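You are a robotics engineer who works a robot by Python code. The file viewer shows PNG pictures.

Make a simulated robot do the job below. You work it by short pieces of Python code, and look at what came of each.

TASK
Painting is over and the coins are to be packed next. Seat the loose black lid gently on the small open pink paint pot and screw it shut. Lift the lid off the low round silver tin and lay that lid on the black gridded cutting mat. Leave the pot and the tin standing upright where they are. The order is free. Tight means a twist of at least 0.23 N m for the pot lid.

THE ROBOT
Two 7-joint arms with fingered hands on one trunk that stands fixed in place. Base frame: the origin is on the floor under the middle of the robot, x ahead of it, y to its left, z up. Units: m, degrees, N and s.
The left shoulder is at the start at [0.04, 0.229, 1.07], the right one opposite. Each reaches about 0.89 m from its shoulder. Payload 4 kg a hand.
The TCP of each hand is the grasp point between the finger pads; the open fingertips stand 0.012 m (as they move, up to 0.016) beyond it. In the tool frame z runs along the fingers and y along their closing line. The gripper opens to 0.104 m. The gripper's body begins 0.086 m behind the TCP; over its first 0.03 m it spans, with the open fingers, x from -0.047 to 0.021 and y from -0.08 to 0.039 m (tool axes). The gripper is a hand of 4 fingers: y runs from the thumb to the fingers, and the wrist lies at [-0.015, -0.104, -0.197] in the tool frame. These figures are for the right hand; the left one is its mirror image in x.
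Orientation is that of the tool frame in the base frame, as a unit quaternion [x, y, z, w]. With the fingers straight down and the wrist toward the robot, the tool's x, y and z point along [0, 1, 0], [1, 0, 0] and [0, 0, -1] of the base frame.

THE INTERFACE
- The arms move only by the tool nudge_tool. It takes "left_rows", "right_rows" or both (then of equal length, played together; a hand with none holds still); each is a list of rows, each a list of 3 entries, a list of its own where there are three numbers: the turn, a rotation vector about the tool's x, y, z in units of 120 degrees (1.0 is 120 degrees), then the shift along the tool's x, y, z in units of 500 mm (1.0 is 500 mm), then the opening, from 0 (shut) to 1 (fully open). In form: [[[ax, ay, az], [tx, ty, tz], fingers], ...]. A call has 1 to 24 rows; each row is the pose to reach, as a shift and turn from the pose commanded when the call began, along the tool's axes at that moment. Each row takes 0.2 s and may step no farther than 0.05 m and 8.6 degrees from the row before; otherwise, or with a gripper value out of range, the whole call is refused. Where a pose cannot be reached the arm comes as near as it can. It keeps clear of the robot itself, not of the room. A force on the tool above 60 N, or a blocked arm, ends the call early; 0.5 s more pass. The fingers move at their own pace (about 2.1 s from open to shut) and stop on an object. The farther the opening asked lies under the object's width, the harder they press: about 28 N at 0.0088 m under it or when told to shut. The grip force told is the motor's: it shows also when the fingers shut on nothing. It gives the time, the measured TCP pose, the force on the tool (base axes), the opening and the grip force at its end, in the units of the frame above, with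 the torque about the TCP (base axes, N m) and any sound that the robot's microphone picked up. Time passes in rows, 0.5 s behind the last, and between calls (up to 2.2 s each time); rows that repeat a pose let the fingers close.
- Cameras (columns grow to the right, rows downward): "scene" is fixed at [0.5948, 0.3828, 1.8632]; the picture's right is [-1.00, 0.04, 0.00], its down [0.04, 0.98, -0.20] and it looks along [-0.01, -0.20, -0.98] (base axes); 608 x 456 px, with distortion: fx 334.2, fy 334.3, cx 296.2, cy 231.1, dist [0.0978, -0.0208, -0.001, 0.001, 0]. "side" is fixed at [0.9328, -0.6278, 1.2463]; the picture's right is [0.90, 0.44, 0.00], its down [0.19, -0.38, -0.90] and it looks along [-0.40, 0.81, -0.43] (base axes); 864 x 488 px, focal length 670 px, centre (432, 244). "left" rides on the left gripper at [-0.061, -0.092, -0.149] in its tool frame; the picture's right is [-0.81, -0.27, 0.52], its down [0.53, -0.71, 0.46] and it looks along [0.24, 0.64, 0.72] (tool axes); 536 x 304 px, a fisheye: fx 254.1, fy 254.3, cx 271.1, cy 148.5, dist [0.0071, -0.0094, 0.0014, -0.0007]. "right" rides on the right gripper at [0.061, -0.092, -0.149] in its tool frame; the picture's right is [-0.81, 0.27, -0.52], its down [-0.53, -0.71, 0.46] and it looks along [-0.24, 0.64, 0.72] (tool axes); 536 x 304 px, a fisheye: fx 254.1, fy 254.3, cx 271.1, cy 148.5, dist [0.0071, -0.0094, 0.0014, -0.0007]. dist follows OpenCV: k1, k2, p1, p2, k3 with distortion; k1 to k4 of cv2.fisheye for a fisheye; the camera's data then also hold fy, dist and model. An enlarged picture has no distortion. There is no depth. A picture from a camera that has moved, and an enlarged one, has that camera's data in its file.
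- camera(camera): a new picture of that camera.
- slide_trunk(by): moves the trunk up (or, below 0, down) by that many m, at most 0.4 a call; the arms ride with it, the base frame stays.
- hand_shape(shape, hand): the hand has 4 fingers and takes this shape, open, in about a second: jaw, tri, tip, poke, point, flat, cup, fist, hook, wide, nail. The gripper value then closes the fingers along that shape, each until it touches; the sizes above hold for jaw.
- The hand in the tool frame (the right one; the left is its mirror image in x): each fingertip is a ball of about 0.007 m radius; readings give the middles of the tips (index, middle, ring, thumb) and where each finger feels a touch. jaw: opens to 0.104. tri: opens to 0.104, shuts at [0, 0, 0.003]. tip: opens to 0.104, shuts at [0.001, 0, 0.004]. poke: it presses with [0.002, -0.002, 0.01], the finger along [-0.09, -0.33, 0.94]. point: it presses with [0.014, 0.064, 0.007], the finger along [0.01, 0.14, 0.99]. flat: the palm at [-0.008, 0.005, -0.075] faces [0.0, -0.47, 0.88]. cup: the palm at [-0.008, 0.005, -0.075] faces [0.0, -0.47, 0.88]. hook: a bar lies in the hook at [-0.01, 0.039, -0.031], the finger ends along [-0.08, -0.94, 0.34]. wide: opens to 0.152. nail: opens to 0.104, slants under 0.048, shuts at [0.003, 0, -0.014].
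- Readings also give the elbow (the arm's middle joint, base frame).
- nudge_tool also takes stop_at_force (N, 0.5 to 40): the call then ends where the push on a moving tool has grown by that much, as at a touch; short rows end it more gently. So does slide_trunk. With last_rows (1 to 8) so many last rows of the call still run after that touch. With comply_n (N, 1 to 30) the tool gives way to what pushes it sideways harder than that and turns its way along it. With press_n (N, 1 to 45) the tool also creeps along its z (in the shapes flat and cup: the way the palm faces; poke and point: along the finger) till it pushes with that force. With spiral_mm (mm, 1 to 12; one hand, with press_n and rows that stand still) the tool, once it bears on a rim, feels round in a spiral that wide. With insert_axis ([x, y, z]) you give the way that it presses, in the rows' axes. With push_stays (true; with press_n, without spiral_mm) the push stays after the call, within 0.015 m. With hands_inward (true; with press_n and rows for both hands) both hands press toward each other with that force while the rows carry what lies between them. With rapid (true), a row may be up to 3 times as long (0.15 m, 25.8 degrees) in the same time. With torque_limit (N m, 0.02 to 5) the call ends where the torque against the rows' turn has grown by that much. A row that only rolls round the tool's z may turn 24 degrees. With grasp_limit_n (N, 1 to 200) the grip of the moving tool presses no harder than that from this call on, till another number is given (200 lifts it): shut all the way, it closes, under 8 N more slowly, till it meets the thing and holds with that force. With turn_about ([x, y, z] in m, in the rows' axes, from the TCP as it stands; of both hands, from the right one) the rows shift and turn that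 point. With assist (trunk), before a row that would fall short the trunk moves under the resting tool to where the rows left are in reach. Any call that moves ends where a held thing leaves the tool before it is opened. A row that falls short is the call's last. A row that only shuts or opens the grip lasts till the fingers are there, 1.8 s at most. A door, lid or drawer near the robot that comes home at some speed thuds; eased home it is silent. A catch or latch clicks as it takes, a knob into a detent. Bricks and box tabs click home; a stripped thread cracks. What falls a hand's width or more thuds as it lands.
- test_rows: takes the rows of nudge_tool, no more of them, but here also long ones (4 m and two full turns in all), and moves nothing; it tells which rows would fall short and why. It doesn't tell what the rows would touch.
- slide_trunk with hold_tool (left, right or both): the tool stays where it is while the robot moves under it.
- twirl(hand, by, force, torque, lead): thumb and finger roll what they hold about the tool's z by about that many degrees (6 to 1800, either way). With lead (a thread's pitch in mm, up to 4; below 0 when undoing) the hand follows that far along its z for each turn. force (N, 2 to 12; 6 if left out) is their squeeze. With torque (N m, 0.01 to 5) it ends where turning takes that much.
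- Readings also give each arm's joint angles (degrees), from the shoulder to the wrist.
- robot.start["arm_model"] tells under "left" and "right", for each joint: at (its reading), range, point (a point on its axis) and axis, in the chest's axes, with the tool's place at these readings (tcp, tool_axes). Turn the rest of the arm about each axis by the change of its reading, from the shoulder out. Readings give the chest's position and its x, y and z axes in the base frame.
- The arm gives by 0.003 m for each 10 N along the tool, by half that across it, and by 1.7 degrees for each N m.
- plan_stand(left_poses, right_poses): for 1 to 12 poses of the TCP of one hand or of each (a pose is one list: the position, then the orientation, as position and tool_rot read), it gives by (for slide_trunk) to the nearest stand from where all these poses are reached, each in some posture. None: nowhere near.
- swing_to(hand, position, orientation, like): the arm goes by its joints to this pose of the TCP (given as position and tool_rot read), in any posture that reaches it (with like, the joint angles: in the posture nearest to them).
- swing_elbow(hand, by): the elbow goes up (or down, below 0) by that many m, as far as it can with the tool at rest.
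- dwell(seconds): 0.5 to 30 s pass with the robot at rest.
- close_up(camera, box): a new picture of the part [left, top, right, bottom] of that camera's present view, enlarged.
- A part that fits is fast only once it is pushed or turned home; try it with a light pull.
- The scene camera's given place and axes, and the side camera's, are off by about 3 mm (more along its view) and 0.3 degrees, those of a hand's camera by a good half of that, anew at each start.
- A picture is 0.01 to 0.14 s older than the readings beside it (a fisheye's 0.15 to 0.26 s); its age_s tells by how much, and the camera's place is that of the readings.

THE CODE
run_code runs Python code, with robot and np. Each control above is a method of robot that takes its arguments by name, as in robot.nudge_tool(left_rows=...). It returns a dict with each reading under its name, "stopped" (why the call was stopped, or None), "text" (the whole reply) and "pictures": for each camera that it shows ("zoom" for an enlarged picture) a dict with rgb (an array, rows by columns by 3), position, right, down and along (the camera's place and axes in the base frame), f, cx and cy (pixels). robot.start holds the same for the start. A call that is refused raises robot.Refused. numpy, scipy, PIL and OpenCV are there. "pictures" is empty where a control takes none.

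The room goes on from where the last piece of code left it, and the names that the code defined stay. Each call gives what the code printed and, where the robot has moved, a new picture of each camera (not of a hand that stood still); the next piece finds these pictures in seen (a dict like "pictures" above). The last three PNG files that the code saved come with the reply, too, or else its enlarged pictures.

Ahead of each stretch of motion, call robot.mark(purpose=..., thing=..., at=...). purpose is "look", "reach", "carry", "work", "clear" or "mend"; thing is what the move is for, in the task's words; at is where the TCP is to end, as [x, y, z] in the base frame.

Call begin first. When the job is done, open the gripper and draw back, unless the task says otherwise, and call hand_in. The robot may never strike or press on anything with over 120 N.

Request:
begin()

```text
The code runs in /workdir/runs/start0.
clock: 0.0
left_position: [0.4682, 0.1563, 0.9842]
left_tool_rot: [0.707, 0.707, 0.001, -0.001]
left_ft_force: [-0.1, 0.1, 0.4]
left_moment: [-0.01, 0.04, 0.0]
left_finger_gap: 0.1038
left_finger_force: 0.1
left_shape: jaw
left_fingertips: [[-0.0061, 0.0579, 0.0033], [0.0105, 0.0592, 0.0046], [0.0283, 0.0596, 0.0005], [-0.0005, -0.0594, 0.0018]]
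left_joint angles: [72.9, 39.5, -45.9, 130.3, 59.0, -115.5, 67.3]
left_elbow: [0.3178, 0.4333, 1.0092]
right_position: [0.5102, -0.2502, 1.0492]
right_tool_rot: [0.707, 0.707, -0.001, 0.001]
right_ft_force: [0.8, 0.1, 0.1]
right_moment: [-0.03, -0.01, 0.0]
right_finger_gap: 0.1037
right_finger_force: 0.1
right_shape: jaw
right_fingertips: [[0.0057, 0.0583, 0.0031], [-0.0108, 0.0594, 0.0048], [-0.0282, 0.0595, -0.0002], [-0.0005, -0.0587, 0.0013]]
right_joint angles: [74.8, 45.8, -34.2, 117.4, 62.9, -114.4, 47.9]
right_elbow: [0.2885, -0.4595, 1.0292]
trunk travel left (down, up): [-0.275, 0.232]
chest position: [0.0135, 0.0005, 1.0701]
chest axes: [[0.9999, -0.0002, -0.0136], [0.0002, 1.0, 0.0], [0.0136, 0.0, 0.9999]]
at 0 s; pictures: scene, right, left, side
```

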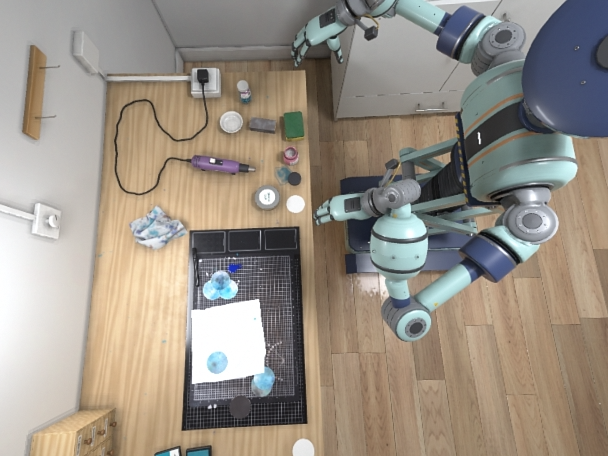

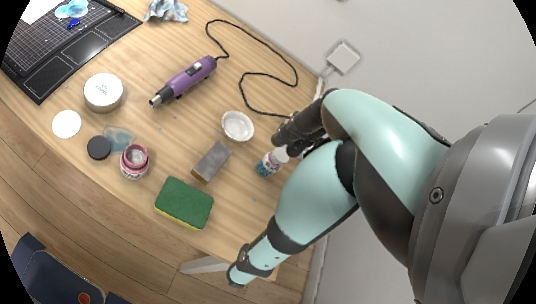

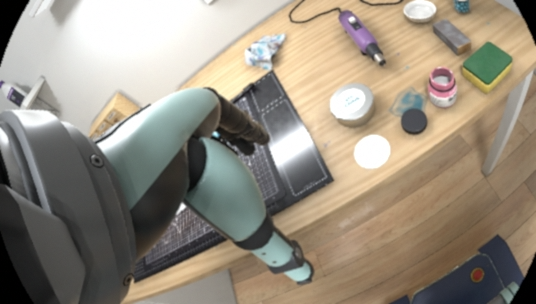

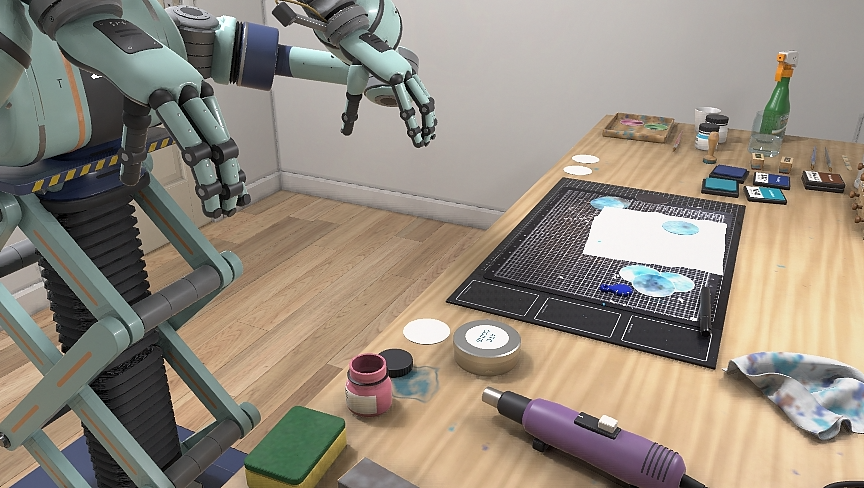

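```python
import numpy as np, json
print(robot.start.keys())
print(robot.start["arm_model"])
for k,p in robot.start["pictures"].items():
    print(k, {a:b for a,b in p.items() if a!='rgb'})
from PIL import Image
r1=robot.close_up(camera="side", box=[330,300,540,430]); 
r2=robot.close_up(camera="scene", box=[236,136,336,226]);
r3=robot.close_up(camera="right", box=[40,60,190,200]);
for n,r in (('z1',r1),('z2',r2),('z3',r3)):
    p=r['pictures']['zoom']
    print(n,p['rgb'].shape,{a:b for a,b in p.items() if a!='rgb'})
    Image.fromarray(p['rgb']).save(n+'.png')
```

```text
dict_keys(['stopped', 'text', 'clock', 'left_position', 'left_tool_rot', 'left_ft_force', 'left_moment', 'left_finger_gap', 'left_finger_force', 'left_shape', 'left_fingertips', 'left_joint angles', 'left_elbow', 'right_position', 'right_tool_rot', 'right_ft_force', 'right_moment', 'right_finger_gap', 'right_finger_force', 'right_shape', 'right_fingertips', 'right_joint angles', 'right_elbow', 'trunk travel left (down, up)', 'chest position', 'chest axes', 'pictures', 'arm_model'])
{'left': {'at': [72.86, 39.54, -45.87, 130.35, 59.04, -115.45, 67.31], 'range': [[-66.0, 170.0], [-23.0, 147.0], [-147.0, 147.0], [2.0, 144.0], [-164.0, 164.0], [-115.0, 115.0], [-172.0, 172.0]], 'point': [[0.0255, 0.1579, 0.0007], [0.0255, 0.2289, 0.0007], [0.1019, 0.2947, -0.0218], [0.2997, 0.4314, -0.0577], [0.3298, 0.3511, 0.0035], [0.3308, 0.1722, 0.1219], [0.3651, 0.1722, 0.0789]], 'axis': [[0.0, -1.0, 0.0], [0.2817, 0.0, 0.9595], [-0.7399, -0.6367, 0.2173], [0.2231, -0.5369, -0.8136], [-0.0047, 0.834, -0.5517], [-0.7211, -0.3851, -0.576], [-0.6236, -0.0017, 0.7817]], 'slides': [False, False, False, False, False, False, False], 'tcp': [0.4406, 0.1576, -0.0724], 'tool_axes': [[-0.0004, 1.0, 0.0018], [0.9996, 0.0004, 0.0276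], [0.0276, 0.0018, -0.9996]]}, 'right': {'at': [74.75, 45.84, -34.23, 117.4, 62.92, -114.41, 47.95], 'range': [[-66.0, 170.0], [-23.0, 147.0], [-147.0, 147.0], [2.0, 144.0], [-164.0, 164.0], [-115.0, 115.0], [-172.0, 172.0]], 'point': [[0.0255, -0.1579, 0.0007], [0.0255, -0.2289, 0.0007], [0.0952, -0.303, -0.0173], [0.276, -0.4641, -0.038], [0.3248, -0.4096, 0.0379], [0.372, -0.2641, 0.1884], [0.4063, -0.2642, 0.1453]], 'axis': [[0.0, -1.0, 0.0], [-0.2499, 0.0, -0.9683], [0.6746, -0.7174, -0.1741], [-0.4337, -0.576, 0.6929], [0.2199, 0.6781, 0.7013], [0.5805, -0.6688, 0.4645], [0.623, -0.0025, -0.7822]], 'slides': [False, False, False, False, False, False, False], 'tcp': [0.4817, -0.2497, -0.006], 'tool_axes': [[0.0005, 1.0, -0.0028], [0.9996, -0.0004, 0.0268], [0.0268, -0.0028, -0.9996]]}}
scene {'position': array([0.5948, 0.3828, 1.8632]), 'right': array([-0.9993,  0.0376,  0.    ]), 'down': array([ 0.0368,  0.9793, -0.1991]), 'along': array([-0.0075, -0.1989, -0.98  ]), 'f': 334.2, 'cx': 296.2, 'cy': 231.1, 'fy': 334.3, 'dist': array([ 0.0978, -0.0208, -0.001 ,  0.001 ,  0.    ]), 'model': 'radial', 'age_s': 0.033}
right {'position': array([ 0.4187, -0.1877,  1.199 ]), 'right': array([ 0.2752, -0.8081,  0.5208]), 'down': array([-0.7135, -0.5347, -0.4527]), 'along': array([ 0.6444, -0.247 , -0.7237]), 'f': 254.1, 'cx': 271.1, 'cy': 148.5, 'fy': 254.3, 'dist': array([ 0.0071, -0.0094,  0.0014, -0.0007]), 'model': 'fisheye', 'age_s': 0.229}
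left {'position': array([0.376 , 0.0964, 1.1337]), 'right': array([-0.2749, -0.8094, -0.519 ]), 'down': array([-0.7133,  0.5336, -0.4545]), 'along': array([ 0.6448,  0.2453, -0.724 ]), 'f': 254.1, 'cx': 271.1, 'cy': 148.5, 'fy': 254.3, 'dist': array([ 0.0071, -0.0094,  0.0014, -0.0007]), 'model': 'fisheye', 'age_s': 0.221}
side {'position': array([ 0.9328, -0.6278,  1.2463]), 'right': array([0.8968, 0.4424, 0.    ]), 'down': array([ 0.1894, -0.384 , -0.9037]), 'along': array([-0.3998,  0.8104, -0.4282]), 'f': 670.4, 'cx': 432.0, 'cy': 244.0, 'age_s': 0.044}
z1 (488, 864, 3) {'position': array([ 0.9328, -0.6278,  1.2463]), 'right': array([0.8968, 0.4424, 0.    ]), 'down': array([ 0.1894, -0.384 , -0.9037]), 'along': array([-0.3998,  0.8104, -0.4282]), 'f': 2516.5, 'cx': 420.7, 'cy': -210.2, 'age_s': 0.044}
z2 (454, 608, 3) {'position': array([0.5948, 0.3828, 1.8632]), 'right': array([-0.9993,  0.0376,  0.    ]), 'down': array([ 0.0368,  0.9793, -0.1991]), 'along': array([-0.0075, -0.1989, -0.98  ]), 'f': 1703.6, 'cx': 355.6, 'cy': 480.3, 'age_s': 0.033}
z3 (536, 536, 3) {'position': array([ 0.4187, -0.1877,  1.199 ]), 'right': array([ 0.2752, -0.8081,  0.5208]), 'down': array([-0.7135, -0.5347, -0.4527]), 'along': array([ 0.6444, -0.247 , -0.7237]), 'f': 512.3, 'cx': 705.4, 'cy': 327.9, 'age_s': 0.229}
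at 0 s; pictures: z1.png, z2.png, z3.png
```

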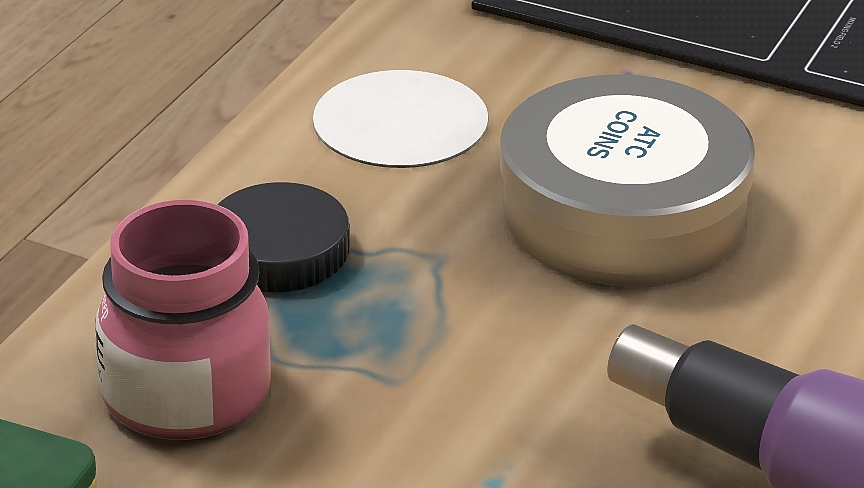

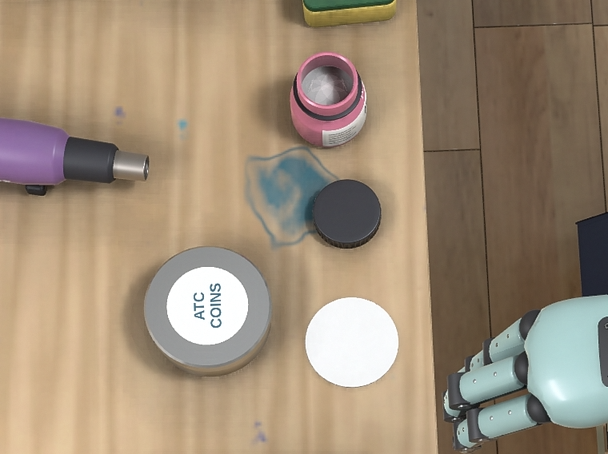

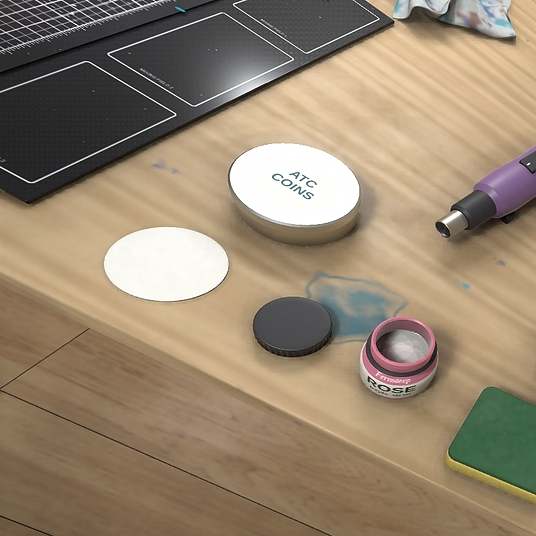

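```python
Z={}
def cu(name,cam,box,save=True):
    r=robot.close_up(camera=cam, box=box)
    p=r['pictures']['zoom']; Z[name]=p
    if save: Image.fromarray(p['rgb']).save(name+'.png')
    print(name,p['rgb'].shape,p['f'],p['cx'],p['cy'])
    return p
cu('s_pot','side',[320,338,464,420])
cu('s_tin','side',[395,305,539,387])
cu('l_all','left',[320,50,480,180])
```

```text
s_pot (488, 864, 3) 3989.6 670.0 -559.4
s_tin (488, 864, 3) 3989.6 223.7 -363.0
l_all (536, 536, 3) 555.4 -108.8 374.4
at 0 s; pictures: s_pot.png, s_tin.png, l_all.png
```

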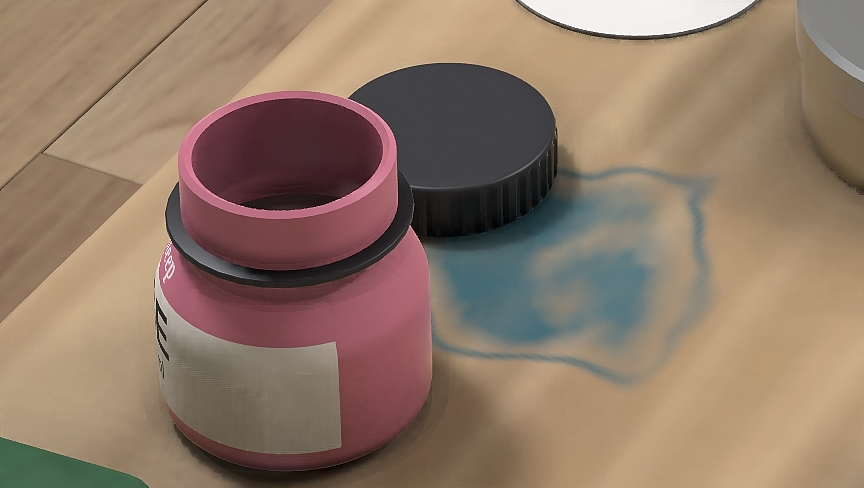

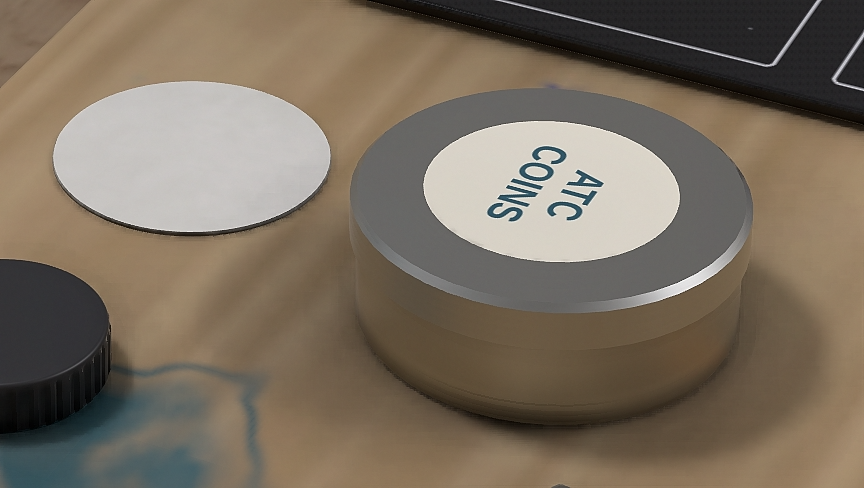

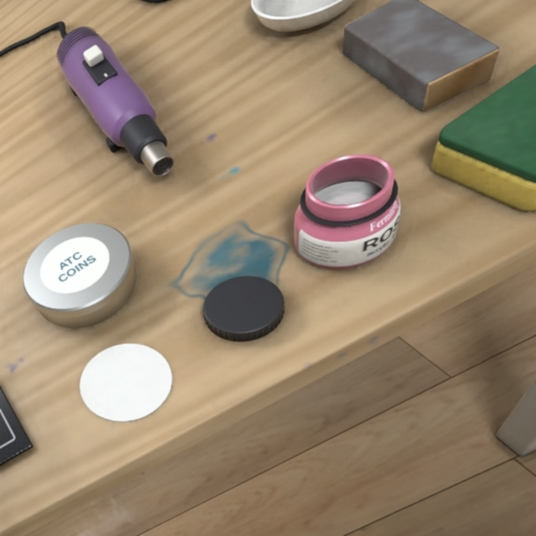

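```python
import cv2
from scipy.optimize import least_squares, minimize
from scipy.spatial.transform import Rotation as R
from scipy.ndimage import map_coordinates, gaussian_filter
Z['z1']=r1['pictures']['zoom'];Z['z2']=r2['pictures']['zoom'];Z['z3']=r3['pictures']['zoom']
def ray(p,u,v):
    x=(u-p['cx'])/p['f']; y=(v-p['cy'])/p.get('fy',p['f'])
    if 'dist' in p and p.get('model') is not None:
        K=np.array([[p['f'],0,p['cx']],[0,p.get('fy',p['f']),p['cy']],[0,0,1.]])
        pt=np.array([[[u,v]]],float)
        if p['model']=='fisheye': x,y=cv2.fisheye.undistortPoints(pt,K,np.array(p['dist'],float))[0,0]
        else: x,y=cv2.undistortPoints(pt,K,np.array(p['dist'],float))[0,0]
    d=np.array(p['along'])+x*np.array(p['right'])+y*np.array(p['down'])
    return np.array(p['position']),d/np.linalg.norm(d)
def proj(p,P):
    P=np.atleast_2d(P)-p['position']
    c=np.stack([P@p['right'],P@p['down'],P@p['along']],1)
    if 'dist' in p and p.get('model') is not None:
        K=np.array([[p['f'],0,p['cx']],[0,p.get('fy',p['f']),p['cy']],[0,0,1.]])
        if p['model']=='fisheye': return cv2.fisheye.projectPoints(c.reshape(-1,1,3),np.zeros(3),np.zeros(3),K,np.array(p['dist'],float))[0].reshape(-1,2)
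        return cv2.projectPoints(c.reshape(-1,1,3),np.zeros(3),np.zeros(3),K,np.array(p['dist'],float))[0].reshape(-1,2)
    return np.stack([p['cx']+p['f']*c[:,0]/c[:,2],p['cy']+p['f']*c[:,1]/c[:,2]],1)
def tri(obs):
    A=np.zeros((3,3));b=np.zeros(3);rs=[]
    for p,u,v in obs:
        o,d=ray(p,u,v);M=np.eye(3)-np.outer(d,d);A+=M;b+=M@o;rs.append((o,M))
    X=np.linalg.solve(A,b)
    return X,[round(float(np.linalg.norm(M@(X-o))),4) for o,M in rs]
def onz(p,u,v,z):
    o,d=ray(p,u,v);return o+d*(z-o[2])/d[2]
print('disc',tri([(Z['z1'],401,117),(Z['z2'],352,341),(Z['z3'],166,263),(Z['l_all'],126,381)]))
print('lid',tri([(Z['z1'],283,222),(Z['z2'],347,210),(Z['z3'],293,323),(Z['l_all'],244,305)]))
print('tin',tri([(Z['z1'],627,139),(Z['z2'],207,305),(Z['z3'],295,185),(Z['l_all'],75,265)]))
print('pot',tri([(Z['z1'],180,240),(Z['z2'],327,82),(Z['z3'],404,341),(Z['l_all'],350,182)]))
```

```text
disc (array([0.58488637, 0.06038759, 0.75023461]), [0.0004, 0.0003, 0.0017, 0.0013])
lid (array([ 0.58535243, -0.02925989,  0.76026086]), [0.0014, 0.0003, 0.0013, 0.0001])
tin (array([0.67959212, 0.04061921, 0.77913589]), [0.0007, 0.0009, 0.0027, 0.0014])
pot (array([ 0.5952623 , -0.10473188,  0.8042388 ]), [0.0009, 0.0013, 0.0016, 0.0007])
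at 0 s; pictures: none, as the robot has not moved
```

```python
cu('c_pot','scene',[240,135,336,207],save=False)
cu('c_tin','scene',[236,166,332,238],save=False)
def circ(c,r,n=90,a0=0,a1=360):
    t=np.radians(np.linspace(a0,a1,n,endpoint=(a1-a0<360)))
    return np.stack([c[0]+r*np.cos(t),c[1]+r*np.sin(t),c[2]+0*t],1)
def draw(p,curves,name,scale=1,col=(0,255,0)):
    im=cv2.resize(p['rgb'].copy(),None,fx=scale,fy=scale,interpolation=cv2.INTER_CUBIC)
    for C in curves:
        for u,v in proj(p,C):
            cv2.circle(im,(int(round((u+.5)*scale-.5)),int(round((v+.5)*scale-.5))),1,col,-1)
    Image.fromarray(im).save(name+'.png')
def fitpts(p,pts,z):
    P=np.array([onz(p,u,v,z)[:2] for u,v in pts])
    s=least_squares(lambda q:np.linalg.norm(P-q[:2],axis=1)-q[2],[*P.mean(0),0.02])
    return np.round(s.x,4),np.round(np.abs(s.fun).max(),4)
# side-camera manual edge points
for z in (0.802,0.804,0.806): print('pot outer',z,fitpts(Z['s_pot'],[(178,157),(286,91),(397,156),(288,219)],z), 'inner',fitpts(Z['s_pot'],[(191,156),(286,98),(384,155),(288,211)],z))
for z in (0.759,0.761): print('lid',z,fitpts(Z['s_pot'],[(447,63),(557,126),(445,190),(350,97)],z))
for z in (0.777,0.779,0.781): print('tin',z,fitpts(Z['s_tin'],[(350,190),(545,88),(753,208),(560,312)],z),'label',fitpts(Z['s_tin'],[(423,186),(548,121),(680,196),(555,262)],z))
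for z in (0.749,0.751): print('disc',z,fitpts(Z['s_tin'],[(53,157),(192,81),(331,155),(190,232)],z))
draw(Z['c_pot'],[circ([0.5953,-0.1047,0.804],0.0195),circ([0.5853,-0.0293,0.7603],0.0215)],'a',2)
draw(Z['s_pot'],[circ([0.5953,-0.1047,0.804],0.0195),circ([0.5853,-0.0293,0.7603],0.0215)],'b',1)
draw(Z['c_tin'],[circ([0.6796,0.0406,0.779],0.042),circ([0.5849,0.0604,0.7502],0.032)],'c',2)
```

```text
c_pot (454, 608, 3) 2120.6 355.7 605.6
c_tin (454, 608, 3) 2117.8 380.8 410.5
pot outer 0.802 (array([ 0.5923, -0.1008,  0.0206]), np.float64(0.0)) inner (array([ 0.5923, -0.1008,  0.0182]), np.float64(0.0))
pot outer 0.804 (array([ 0.5939, -0.1032,  0.0205]), np.float64(0.0)) inner (array([ 0.5938, -0.1031,  0.0181]), np.float64(0.0))
pot outer 0.806 (array([ 0.5954, -0.1055,  0.0204]), np.float64(0.0)) inner (array([ 0.5954, -0.1055,  0.018 ]), np.float64(0.0))
lid 0.759 (array([ 0.5839, -0.0264,  0.023 ]), np.float64(0.0002))
lid 0.761 (array([ 0.5853, -0.0289,  0.0229]), np.float64(0.0002))
tin 0.777 (array([0.6791, 0.0433, 0.0427]), np.float64(0.0001)) label (array([0.6784, 0.0452, 0.0272]), np.float64(0.0001))
tin 0.779 (array([0.6802, 0.0404, 0.0425]), np.float64(0.0001)) label (array([0.6795, 0.0424, 0.027 ]), np.float64(0.0001))
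tin 0.781 (array([0.6813, 0.0375, 0.0423]), np.float64(0.0001)) label (array([0.6806, 0.0395, 0.0269]), np.float64(0.0001))
disc 0.749 (array([0.5841, 0.0626, 0.0317]), np.float64(0.0001))
disc 0.751 (array([0.5855, 0.0598, 0.0316]), np.float64(0.0001))
at 0 s; pictures: a.png, b.png, c.png
```

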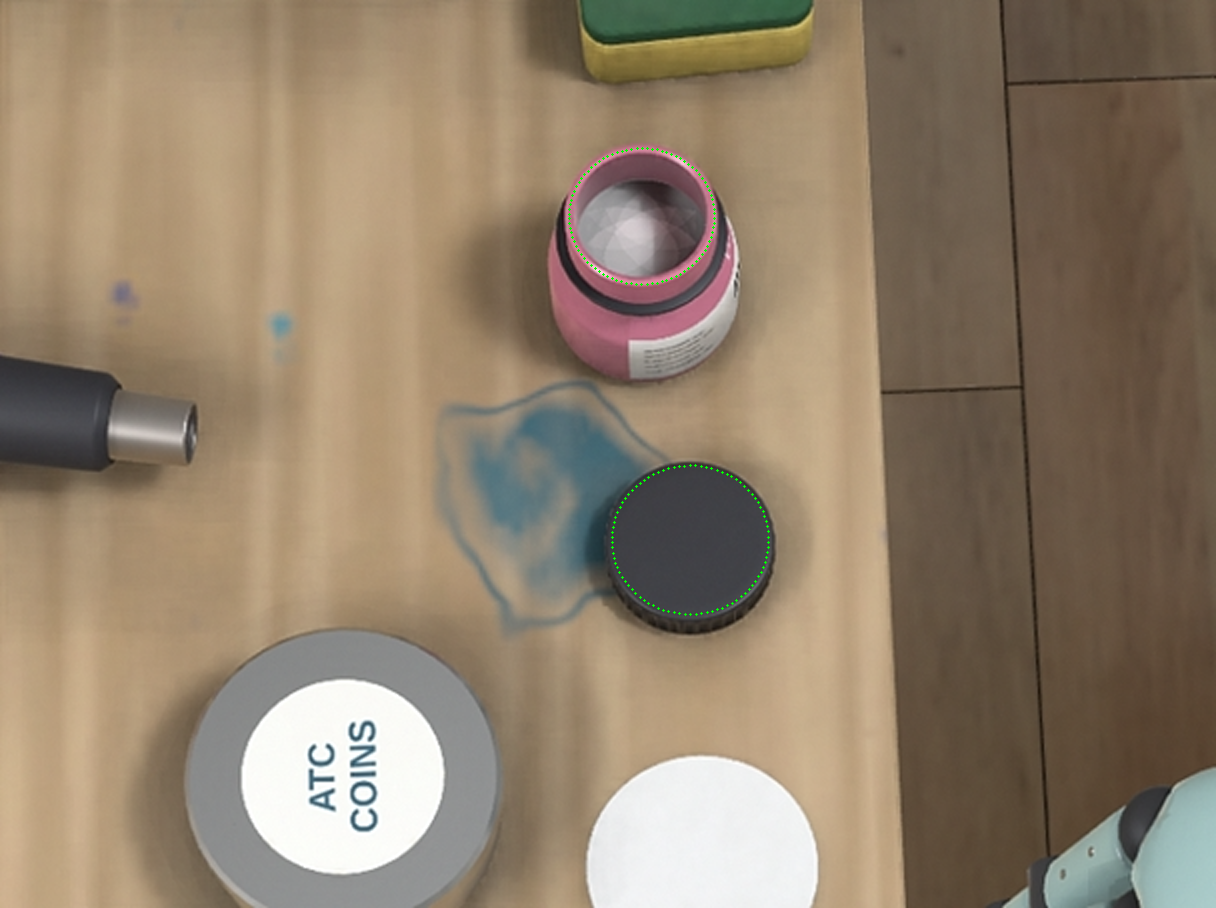

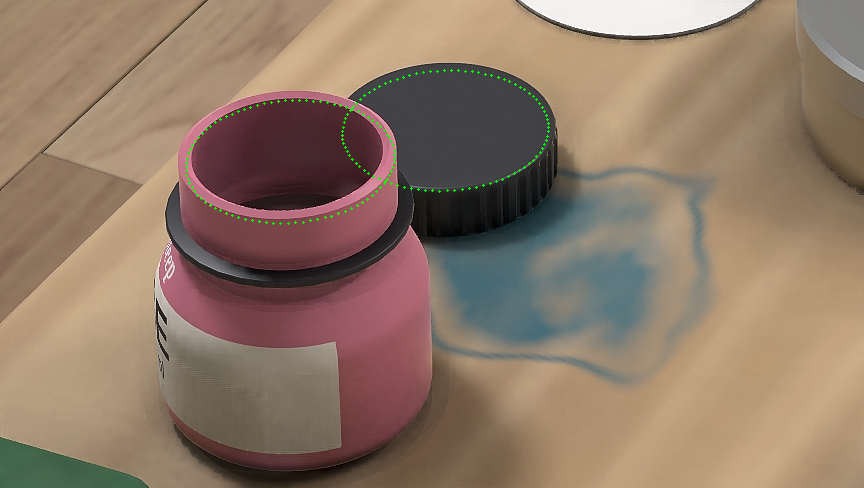

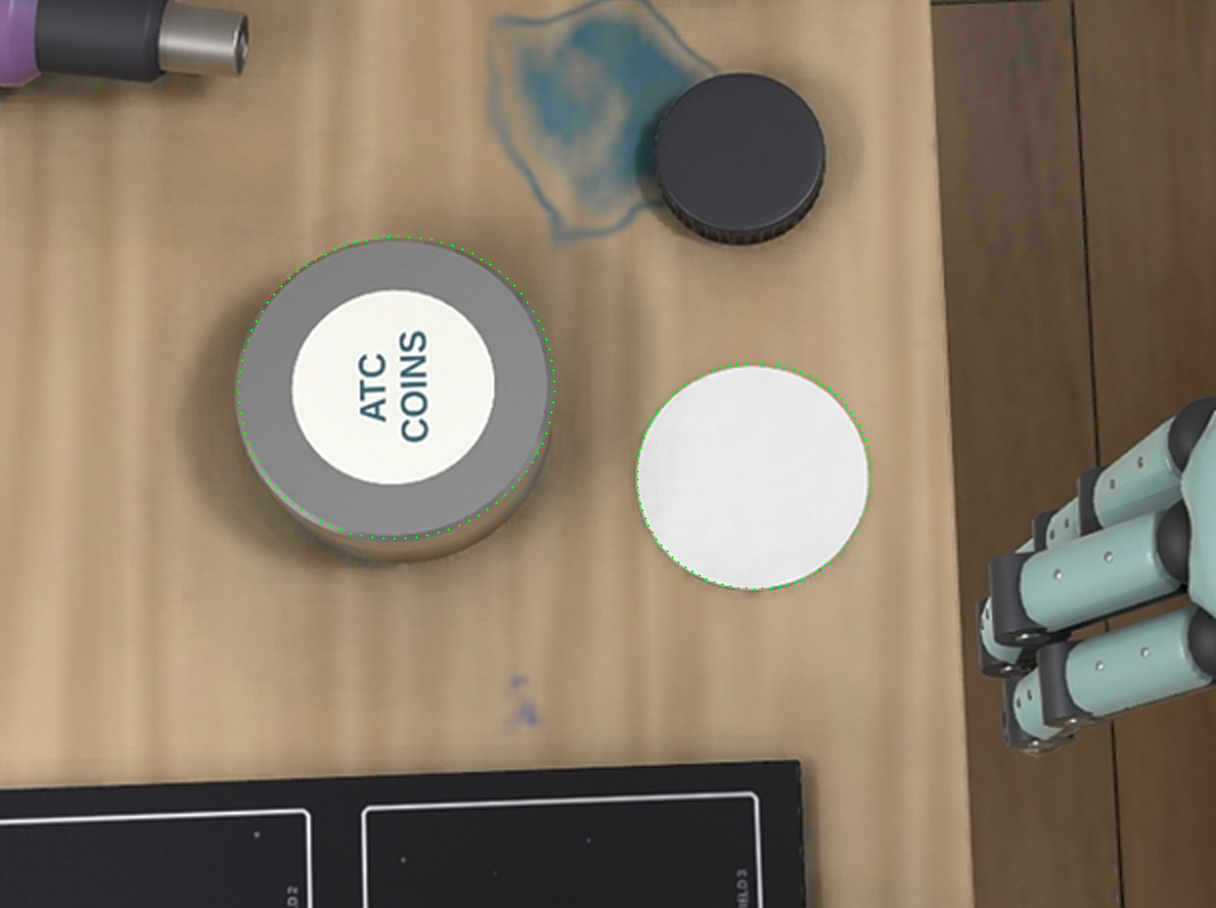

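```python
def zfront(p,c,r,u,v):
    # height at which the ray meets the near wall of an upright cylinder
    o,d=ray(p,u,v); a=d[:2]@d[:2]; b=2*d[:2]@(o[:2]-c[:2]); cc=(o[:2]-c[:2])@(o[:2]-c[:2])-r*r
    t=(-b-np.sqrt(b*b-4*a*cc))/(2*a); return round((o+t*d)[2],4)
pc=np.array([0.5947,-0.1044]); p=Z['s_pot']
print('rim',zfront(p,pc,.0205,288,219),'neck low',zfront(p,pc,.0205,290,269),'flange top',zfront(p,pc,.0235,290,280),'flange low',zfront(p,pc,.0235,290,287),
 'label top',zfront(p,pc,.0268,295,348),'label low',zfront(p,pc,.0268,297,453),'bottom',zfront(p,pc,.0255,297,470))
for uv in [(157,330),(431,310),(165,215),(414,210)]:
    o,d=ray(p,*uv); n=np.array([-d[1],d[0]])/np.linalg.norm(d[:2]); print(uv,n@(o[:2]-pc))
lc=np.array([0.5853,-0.0289]); print('lid',zfront(p,lc,.023,445,190),zfront(p,lc,.0233,445,237))
tc=np.array([0.6802,0.0404]); p=Z['s_tin']; print('tin',zfront(p,tc,.0425,560,312),zfront(p,tc,.0425,560,349),zfront(p,tc,.041,555,408),zfront(p,tc,.040,555,424))
for uv in [(350,200),(753,215),(357,310),(741,310)]:
    o,d=ray(p,*uv); n=np.array([-d[1],d[0]])/np.linalg.norm(d[:2]); print(uv,n@(o[:2]-tc))
S=robot.start['pictures']['scene']
for n,uv,z in [('mat nr',(299,227),.752),('mat fr',(189,230),.752),('mat nl',(307,424),.752),('edge1',(305,75),.75),('edge2',(313,230),.75),('sponge',(283,113),.78),('sponge',(302,111),.78),('sponge',(304,135),.78),('sponge',(285,137),.78),('gun tip',(255,169),.77),('grid',(299,255),.752),('grid',(197,258),.752)]:
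    print(n,np.round(onz(S,*uv,z),3))
cu('hand','side',[40,0,340,230]); cu('mat','scene',[170,215,330,335]); cu('mat2','side',[430,170,770,380])
```

```text
rim 0.8051 neck low 0.7939 flange top 0.7937 flange low 0.7921 label top 0.7807 label low 0.7565 bottom 0.7514
(157, 330) 0.02650548840793213
(431, 310) -0.025809665172259653
(165, 215) 0.023565439461421
(414, 210) -0.02319607585749706
lid 0.7612 0.7498
tin 0.7789 0.7699 0.7543 0.7495
(350, 200) 0.04237850158080844
(753, 215) -0.04245293500180217
(357, 310) 0.04049719083465341
(741, 310) -0.0412796322340817
mat nr [0.576 0.143 0.752]
mat fr [0.947 0.14  0.752]
mat nl [0.577 0.741 0.752]
edge1 [ 0.532 -0.426  0.75 ]
edge2 [0.529 0.155 0.75 ]
sponge [ 0.617 -0.262  0.78 ]
sponge [ 0.55  -0.267  0.78 ]
sponge [ 0.547 -0.177  0.78 ]
sponge [ 0.613 -0.172  0.78 ]
gun tip [ 0.72  -0.063  0.77 ]
grid [0.58  0.239 0.752]
grid [0.918 0.236 0.752]
hand (488, 864, 3) 1422.4 916.6 517.7
mat (454, 608, 3) 1276.2 477.4 61.4
mat2 (488, 864, 3) 1557.8 41.6 172.0
at 0 s; pictures: hand.png, mat.png, mat2.png
```

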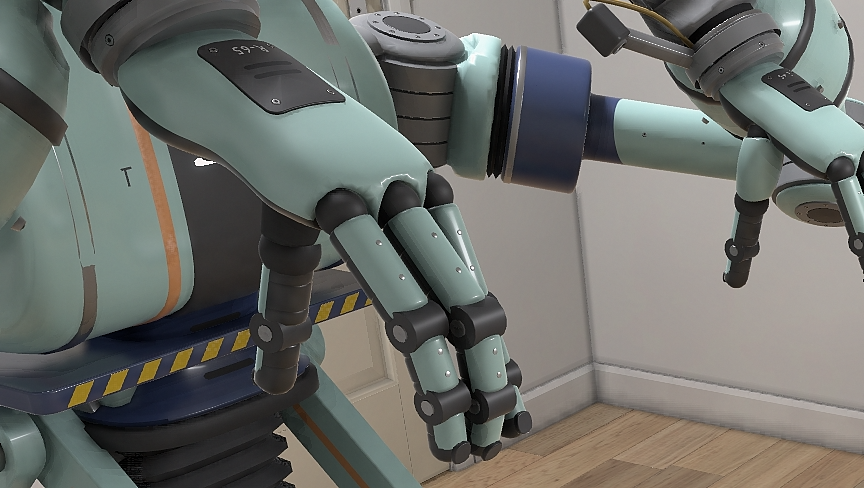

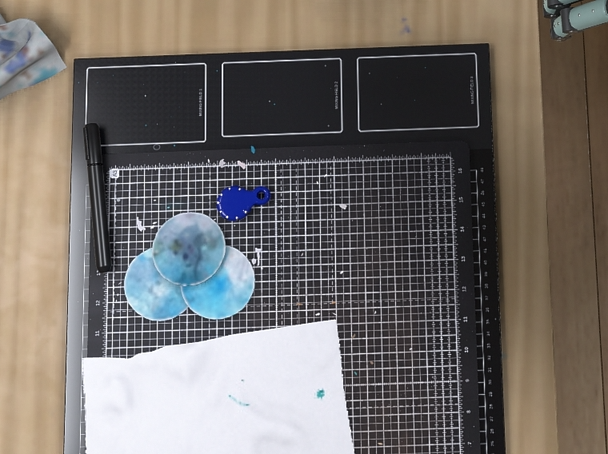

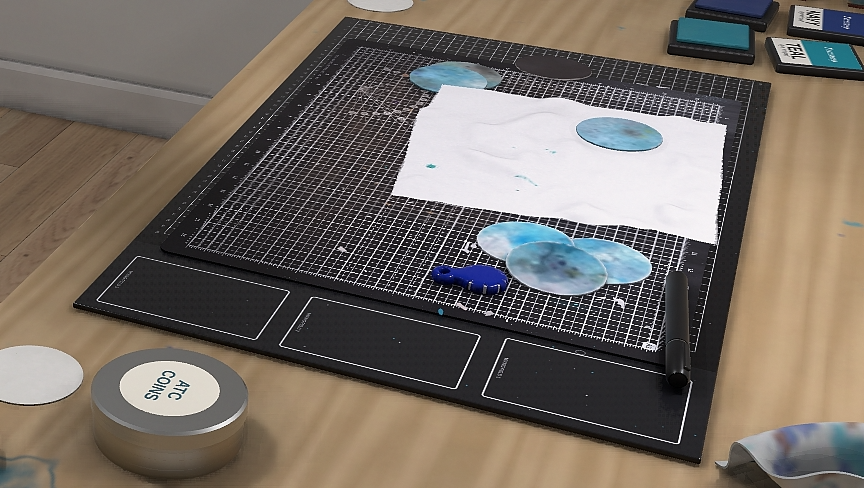

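```python
for n,uv in [('mat corner',(470,143)),('blue',(270,195)),('paper',(337,321)),('disc',(254,285)),('matedge',(476,330))]:
    print(n,np.round(onz(Z['mat'],*uv,0.755),3))
print(tri([(Z['mat'],451,156),(Z['mat2'],187,247)]), tri([(Z['mat'],488,43),(Z['mat2'],73,305)]),tri([(Z['mat'],343,207),(Z['mat2'],342,250)]))
AM=robot.start['arm_model']
def fk(side,q,chest=None):
    m=AM[side]; Rm=np.eye(3); t=np.zeros(3); pts=[]
    for i in range(7):
        a=np.array(m['axis'][i],float); a/=np.linalg.norm(a); p=np.array(m['point'][i])
        pts.append(Rm@p+t)
        Ri=R.from_rotvec(a*np.radians(q[i]-m['at'][i])).as_matrix()
        t=Rm@(p-Ri@p)+t; Rm=Rm@Ri
    P=Rm@np.array(m['tcp'])+t; Rt=Rm@np.array(m['tool_axes']).T
    cp,cR=chest if chest is not None else (np.array(robot.start['chest position']),np.array(robot.start['chest axes']).T)
    return cp+cR@P, cR@Rt, np.array(pts)@cR.T+cp
for s in ('left','right'):
    P,Rt,pts=fk(s,robot.start[s+'_joint angles']); print(s,np.round(P,4),robot.start[s+'_position'],np.round(R.from_matrix(Rt).as_quat(),3)); print(np.round(pts,3))
    print('wrist in tool',np.round(Rt.T@(pts[5]-P),3),np.round(Rt.T@(pts[6]-P),3))
```

```text
mat corner [0.596 0.23  0.755]
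blue [0.771 0.269 0.755]
paper [0.714 0.379 0.755]
disc [0.785 0.346 0.755]
matedge [0.596 0.391 0.755]
(array([0.61258307, 0.24115818, 0.75433992]), [0.0001, 0.0001]) (array([0.57592008, 0.14087626, 0.75246601]), [0.0003, 0.0003]) (array([0.70731656, 0.28202511, 0.75487719]), [0.0002, 0.0002])
left [0.4533 0.158  0.9919] [0.4682, 0.1563, 0.9842] [0.707 0.707 0.006 0.004]
[[0.039 0.158 1.07 ]
 [0.039 0.229 1.07 ]
 [0.115 0.295 1.047]
 [0.313 0.432 1.008]
 [0.344 0.351 1.069]
 [0.346 0.172 1.188]
 [0.38  0.172 1.144]]
wrist in tool [ 0.015 -0.104 -0.197] [ 0.015 -0.071 -0.153]
right [ 0.4951 -0.2491  1.0581] [0.5102, -0.2502, 1.0492] [0.707 0.707 0.004 0.006]
[[ 0.039 -0.157  1.07 ]
 [ 0.039 -0.228  1.07 ]
 [ 0.108 -0.302  1.052]
 [ 0.289 -0.463  1.029]
 [ 0.339 -0.409  1.104]
 [ 0.388 -0.264  1.254]
 [ 0.422 -0.264  1.21 ]]
wrist in tool [-0.015 -0.104 -0.197] [-0.015 -0.071 -0.153]
at 0 s; pictures: none, as the robot has not moved
```

```python
Rc=R.from_rotvec([0,0.0136,0]).as_matrix()
def chest(dz): return (Rc@np.array(robot.start['chest position'])+[0,0,dz], Rc@np.array(robot.start['chest axes']).T)
print(fk('right',robot.start['right_joint angles'],chest(0))[0])
def Rdown(phi):
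    a=np.radians(phi); y=-np.array([np.cos(a),np.sin(a),0]); z=np.array([0,0,-1.]); return np.stack([np.cross(y,z),y,z],1)
def Rside(psi,th):
    a,t=np.radians([psi,th]); z=np.array([np.cos(t)*np.cos(a),np.cos(t)*np.sin(a),-np.sin(t)]); y=np.array([-np.sin(a),np.cos(a),0]); return np.stack([np.cross(y,z),y,z],1)
def ik(side,P,Rt,q0,dz=0,w=0.0003):
    rg=np.array(AM[side]['range']); lo,hi=rg[:,0]+2,rg[:,1]-2; q0=np.clip(q0,lo+.01,hi-.01); ch=chest(dz)
    def f(q):
        p,r,_=fk(side,q,ch); return np.r_[(p-P)*10,R.from_matrix(Rt.T@r).as_rotvec(),w*(q-q0)*0.1]
    s=least_squares(f,q0,bounds=(lo,hi),x_scale=50,max_nfev=60)
    return s.x,np.linalg.norm(s.fun[:6])
POT=np.array([0.5947,-0.1044,0.805]); LID=np.array([0.5853,-0.0289,0.7612]); TIN=np.array([0.680,0.0405,0.779])
for dz in (0,0.08,0.15,0.22):
    q,e=ik('right',POT,Rdown(210),np.array(robot.start['right_joint angles']),dz); out={}
    for sg in (1,-1):
        qq=q.copy()
        for k in range(0,16):
            ph=210+sg*15*k; qq,e=ik('right',POT,Rdown(ph),qq,dz)
            if e>0.01: break
            out[ph]=qq.copy()
    ks=sorted(out); print('dz',dz,ks[0],ks[-1])
    for k in ks[::3]+[ks[-1]]: print('   ',k,np.round(out[k]),np.round(fk('right',out[k],chest(dz))[2][3],2))
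    for psi in (-30,-50,-70):
        qq,e=ik('left',np.array([.5947,-.1044,.769]),Rside(psi,25),np.array([40,20,-30,80,0,0,0.]),dz); print('  L',psi,round(e,3),np.round(qq),np.round(fk('left',qq,chest(dz))[2][[3,5]],2).tolist())
```

```text
[ 0.50945371 -0.24907005  1.05130685]
dz 0 45 360
    45 [  97.   -5. -131.   39.  122. -107.  170.] [ 0.39 -0.17  1.09]
    90 [  88.    9.  -98.   69.   72. -113.  148.] [ 0.4  -0.25  1.05]
    135 [  67.   20.  -70.   93.   31. -113.  101.] [ 0.36 -0.32  0.95]
    180 [ 54.  27. -53. 104.  29. -92.  53.] [ 0.32 -0.36  0.9 ]
    225 [ 56.  34. -52.  97.  60. -72.   4.] [ 0.31 -0.4   0.92]
    270 [ 62.  27. -50.  75.  87. -84. -53.] [ 0.34 -0.36  0.93]
    315 [  72.   13.  -56.   46.   92. -108. -102.] [ 0.38 -0.28  0.98]
    360 [  91.   -8. -145.   15.  155. -113. -162.] [ 0.39 -0.16  1.04]
    360 [  91.   -8. -145.   15.  155. -113. -162.] [ 0.39 -0.16  1.04]
  L -30 0.0 [ 12. -21. -37.  87. -63. -60. 127.] [[0.14, 0.09, 0.77], [0.38, -0.1, 0.84]]
  L -50 0.0 [  8. -20. -26.  96. -34. -42.  93.] [[0.12, 0.1, 0.76], [0.4, -0.03, 0.84]]
  L -70 0.0 [ 14.  -9. -25.  96.   5. -42.  68.] [[0.16, 0.16, 0.75], [0.43, 0.03, 0.84]]
dz 0.08 105 330
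    105 [  38.  -16.  -18.   73.  -42. -113.   81.] [ 0.28 -0.13  0.91]
    150 [  46.   17.  -53.   94.    8. -102.   75.] [ 0.3  -0.3   0.92]
    195 [ 47.  30. -54.  99.  31. -74.  38.] [ 0.29 -0.38  0.95]
    240 [ 52.  32. -54.  86.  69. -64. -21.] [ 0.3  -0.39  0.97]
    285 [ 60.  21. -54.  60.  90. -85. -77.] [ 0.35 -0.33  1.  ]
    330 [  74.    0.  -64.   18.   87. -107. -132.] [ 0.39 -0.2   1.06]
    330 [  74.    0.  -64.   18.   87. -107. -132.] [ 0.39 -0.2   1.06]
  L -30 0.0 [ 11. -20. -35.  75. -70. -53. 142.] [[0.13, 0.1, 0.84], [0.38, -0.1, 0.84]]
  L -50 0.0 [  5. -20. -22.  84. -42. -29. 100.] [[0.11, 0.1, 0.83], [0.4, -0.03, 0.84]]
  L -70 0.0 [ 12.  -9. -23.  85.   9. -29.  61.] [[0.14, 0.16, 0.82], [0.43, 0.03, 0.84]]
dz 0.15 60 315
    60 [  58.  -19.   -6.   24.  -29. -111.  137.] [ 0.34 -0.11  1.07]
    105 [  43.   -1.  -43.   66.   -9. -112.  105.] [ 0.3  -0.2   0.98]
    150 [ 39.  15. -52.  87.   2. -93.  75.] [ 0.28 -0.29  0.96]
    195 [ 41.  28. -56.  92.  26. -65.  37.] [ 0.27 -0.37  0.99]
    240 [ 49.  31. -59.  79.  70. -55. -26.] [ 0.29 -0.38  1.02]
    285 [ 58.  18. -58.  51.  91. -80. -85.] [ 0.34 -0.31  1.05]
    315 [  70.   -1.  -69.   11.   95.  -95. -127.] [ 0.38 -0.2   1.11]
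  L -30 0.0 [ 13. -21. -32.  60.  98.  47. -22.] [[0.14, 0.09, 0.92], [0.38, -0.1, 0.84]]
  L -50 0.0 [  6. -21. -17.  71. -60. -17. 119.] [[0.11, 0.1, 0.91], [0.4, -0.03, 0.84]]
  L -70 0.0 [ 11. -14. -16.  71.  26. -18.  36.] [[0.14, 0.14, 0.9], [0.43, 0.03, 0.84]]
dz 0.22 75 285
    75 [ 58. -18. -22.  11. -19. -94. 133.] [ 0.34 -0.11  1.14]
    120 [ 37.  -0. -44.  64. -13. -96.  96.] [ 0.27 -0.21  1.02]
    165 [ 34.  16. -51.  81.   2. -74.  64.] [ 0.25 -0.3   1.02]
    210 [ 41.  28. -61.  80.  37. -48.  18.] [ 0.27 -0.37  1.06]
    255 [ 48.  23. -59.  60.  83. -56. -58.] [ 0.3  -0.34  1.08]
    285 [ 56.  11. -58.  33.  91. -75. -98.] [ 0.35 -0.27  1.11]
  L -30 0.0 [ 23. -21. -40.  34.  93.  50.   3.] [[0.19, 0.09, 1.01], [0.38, -0.1, 0.84]]
  L -50 0.0 [ 16. -12. -33.  51. -88. -24. 169.] [[0.16, 0.14, 0.98], [0.4, -0.03, 0.84]]
  L -70 0.0 [ 19.  -6. -32.  51.  39.   0.  40.] [[0.18, 0.18, 0.97], [0.43, 0.03, 0.84]]
at 0 s; pictures: none, as the robot has not moved
```

```python
from scipy.spatial.transform import Slerp
from scipy.interpolate import CubicSpline
last=dict(robot.start)
def upd(r):
    for k,v in r.items():
        if k not in('pictures',): last[k]=v
    return r
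def pose(h): return np.array(last[h+'_position'],float), R.from_quat(last[h+'_tool_rot']).as_matrix()
CMD={h:pose(h) for h in('left','right')}
def rows_for(h,traj,base=None):
    P0,R0=base if base is not None else CMD[h]
    return [[(np.degrees(R.from_matrix(R0.T@Rt).as_rotvec())/120).tolist(),(R0.T@(P-P0)/0.5).tolist(),float(np.clip(g,0,1))] for P,Rt,g in traj]
def ease(t): return 0.5-0.5*np.cos(np.pi*t)
def bez(pts,s):
    pts=[np.array(p,float) for p in pts]
    while len(pts)>1: pts=[a*(1-s)+b*s for a,b in zip(pts[:-1],pts[1:])]
    return pts[0]
def path(start,ctrl,R1,g0,g1,n,rs=(0,1),gs=(0,1),e=ease):
    P0,R0=start; sl=Slerp([0,1],R.from_matrix([R0,R1])); out=[]
    for i in range(1,n+1):
        s=e(i/n); sr=np.clip((i/n-rs[0])/(rs[1]-rs[0]),0,1); sg=np.clip((i/n-gs[0])/(gs[1]-gs[0]),0,1)
        out.append((bez([P0]+list(ctrl),s),sl([0.5*sr+0.5*ease(sr)]).as_matrix()[0],g0+(g1-g0)*sg))
    return out
def steps(start,traj):
    P,Rt=start; mx=ma=0
    for p,r,g in traj:
        mx=max(mx,np.linalg.norm(p-P)); ma=max(ma,np.degrees(R.from_matrix(Rt.T@r).magnitude())); P,Rt=p,r
    return round(mx,4),round(ma,2)
def show(r,hs=('left','right')):
    print('stopped:',r.get('stopped'),'t',r.get('clock'))
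    for h in hs:
        if h+'_position' in r:
            print(h,'P',r[h+'_position'],'q',r[h+'_tool_rot'],'F',r[h+'_ft_force'],'M',r[h+'_moment'],'gap',r[h+'_finger_gap'],'grip',r[h+'_finger_force']); print('   tips',r[h+'_fingertips'],'j',r[h+'_joint angles'])
    ex={k:v for k,v in r.items() if k not in robot.start}
    if ex: print(ex)
def go(left=None,right=None,**kw):
    a={}
    if left is not None: a['left_rows']=rows_for('left',left)
    if right is not None: a['right_rows']=rows_for('right',right)
    r=upd(robot.nudge_tool(**a,**kw))
    for h,t in(('left',left),('right',right)):
        if t is not None:
            CMD[h]=(t[-1][0].copy(),t[-1][1].copy()) if (r['stopped'] is None and 'press_n' not in kw and 'comply_n' not in kw) else pose(h)
    return r
def test(left=None,right=None):
    a={}
    if left is not None: a['left_rows']=rows_for('left',left)
    if right is not None: a['right_rows']=rows_for('right',right)
    print(robot.test_rows(**a)['text'])
MAT=np.array([0.672,0.305,0.755])
HP=np.array([.5947,-.1044,.769])
Rh=Rside(-72,28)
test(left=[(TIN+[0,0,.06],Rdown(170),1),(TIN,Rdown(170),1),(TIN+[0,0,.06],Rdown(170),1),(MAT+[0,0,.06],Rdown(175),1),(MAT+[0,0,.01],Rdown(175),1),(MAT+[0,0,.08],Rdown(175),1),(HP-0.1*Rh[:,2]+[0,0,.02],Rh,1),(HP,Rh,1)])
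test(right=[(LID+[0,0,.08],Rdown(270),1),(LID+[0,0,.06],Rdown(310),1),(LID,Rdown(310),1),(LID+[0,0,.07],Rdown(310),1),(POT,Rdown(310),1)]+[(POT,Rdown(p),1) for p in range(290,100,-20)])
```

```text
every row is in reach
left fingertips at the last pose, as now bent (base frame): [[0.65, -0.09, 0.774], [0.649, -0.083, 0.759], [0.646, -0.072, 0.746], [0.538, -0.123, 0.769]]
every row is in reach
right fingertips at the last pose, as now bent (base frame): [[0.619, -0.157, 0.803], [0.603, -0.164, 0.802], [0.587, -0.169, 0.806], [0.573, -0.049, 0.804]]
at 0 s; pictures: scene, side
```

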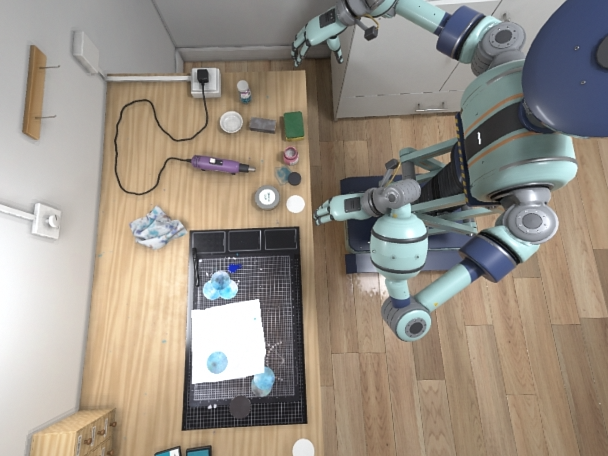

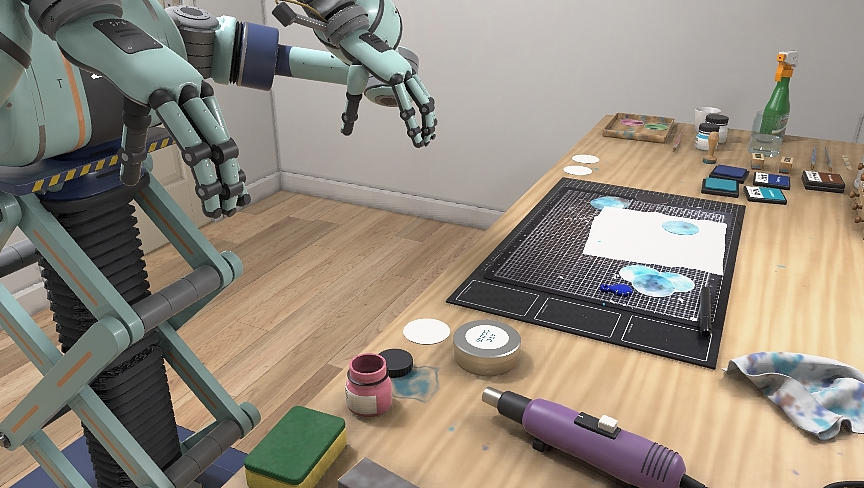

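```python
robot.mark(purpose="reach",thing="lid of the silver tin",at=[0.680,0.0405,0.781])
r=upd(robot.hand_shape(shape="tri",hand="left")); show(r,['left'])
T1=TIN+[0,0,0.035]
tr=path(CMD['left'],[T1+[-0.03,0.02,0.09],T1],Rdown(172),1,1,12); print(steps(CMD['left'],tr))
r=go(left=tr); show(r); print(r['text'])
```

```text
stopped: None t 0.9
left P [0.4678, 0.1567, 0.9842] q [0.707, 0.707, 0.001, -0.001] F [0.1, 1.1, 0.0] M [-0.01, -0.02, 0.02] gap 0.1021 grip 0.1
   tips [[-0.008, 0.0582, 0.0024], [0.0086, 0.0589, 0.0046], [0.0253, -0.0064, -0.0509], [-0.0005, -0.0594, 0.0018]] j [72.8, 39.6, -45.8, 130.4, 59.1, -115.5, 67.3]
(np.float64(0.042), np.float64(0.85))
stopped: None t 4.5
left P [0.6788, 0.0406, 0.8164] q [0.754, 0.657, 0.0, 0.002] F [0.3, -0.5, 0.3] M [-0.01, -0.02, 0.02] gap 0.1021 grip 0.1
   tips [[-0.008, 0.0582, 0.0024], [0.0086, 0.0589, 0.0046], [0.0244, -0.0067, -0.055], [0.0006, -0.0599, 0.002]] j [71.6, 18.6, -69.4, 79.0, 41.8, -74.4, 48.9]
right P [0.5099, -0.2506, 1.0488] q [0.707, 0.707, -0.002, 0.0] F [-0.2, -0.4, -0.3] M [0.01, 0.01, 0.03] gap 0.1037 grip 0.0
   tips [[0.0057, 0.0583, 0.0031], [-0.0108, 0.0594, 0.0048], [-0.0282, 0.0595, -0.0002], [-0.0005, -0.0587, 0.0013]] j [74.5, 46.0, -34.2, 117.6, 62.9, -114.3, 48.0]
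{"left joints allow a turn about the tool's z of": [80.0, -80.0]}
clock: 4.5
left_position: [0.6788, 0.0406, 0.8164]
left_tool_rot: [0.754, 0.657, 0.0, 0.002]
left_ft_force: [0.3, -0.5, 0.3]
left_moment: [-0.01, -0.02, 0.02]
left_finger_gap: 0.1021
left_finger_force: 0.1
left_shape: tri
left_fingertips: [[-0.008, 0.0582, 0.0024], [0.0086, 0.0589, 0.0046], [0.0244, -0.0067, -0.055], [0.0006, -0.0599, 0.002]]
left_joint angles: [71.6, 18.6, -69.4, 79.0, 41.8, -74.4, 48.9]
left_elbow: [0.3633, 0.3109, 0.9734]
right_position: [0.5099, -0.2506, 1.0488]
right_tool_rot: [0.707, 0.707, -0.002, 0.0]
right_ft_force: [-0.2, -0.4, -0.3]
right_moment: [0.01, 0.01, 0.03]
right_finger_gap: 0.1037
right_finger_force: 0.0
right_shape: jaw
right_fingertips: [[0.0057, 0.0583, 0.0031], [-0.0108, 0.0594, 0.0048], [-0.0282, 0.0595, -0.0002], [-0.0005, -0.0587, 0.0013]]
right_joint angles: [74.5, 46.0, -34.2, 117.6, 62.9, -114.3, 48.0]
right_elbow: [0.2873, -0.465, 1.0278]
left joints allow a turn about the tool's z of: [80.0, -80.0]
trunk travel left (down, up): [-0.275, 0.232]
chest position: [0.0152, -0.0007, 1.0708]
chest axes: [[0.9999, -0.0001, -0.0137], [0.0001, 1.0, 0.0], [0.0137, 0.0, 0.9999]]
at 4 s; pictures: scene, left, side
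```

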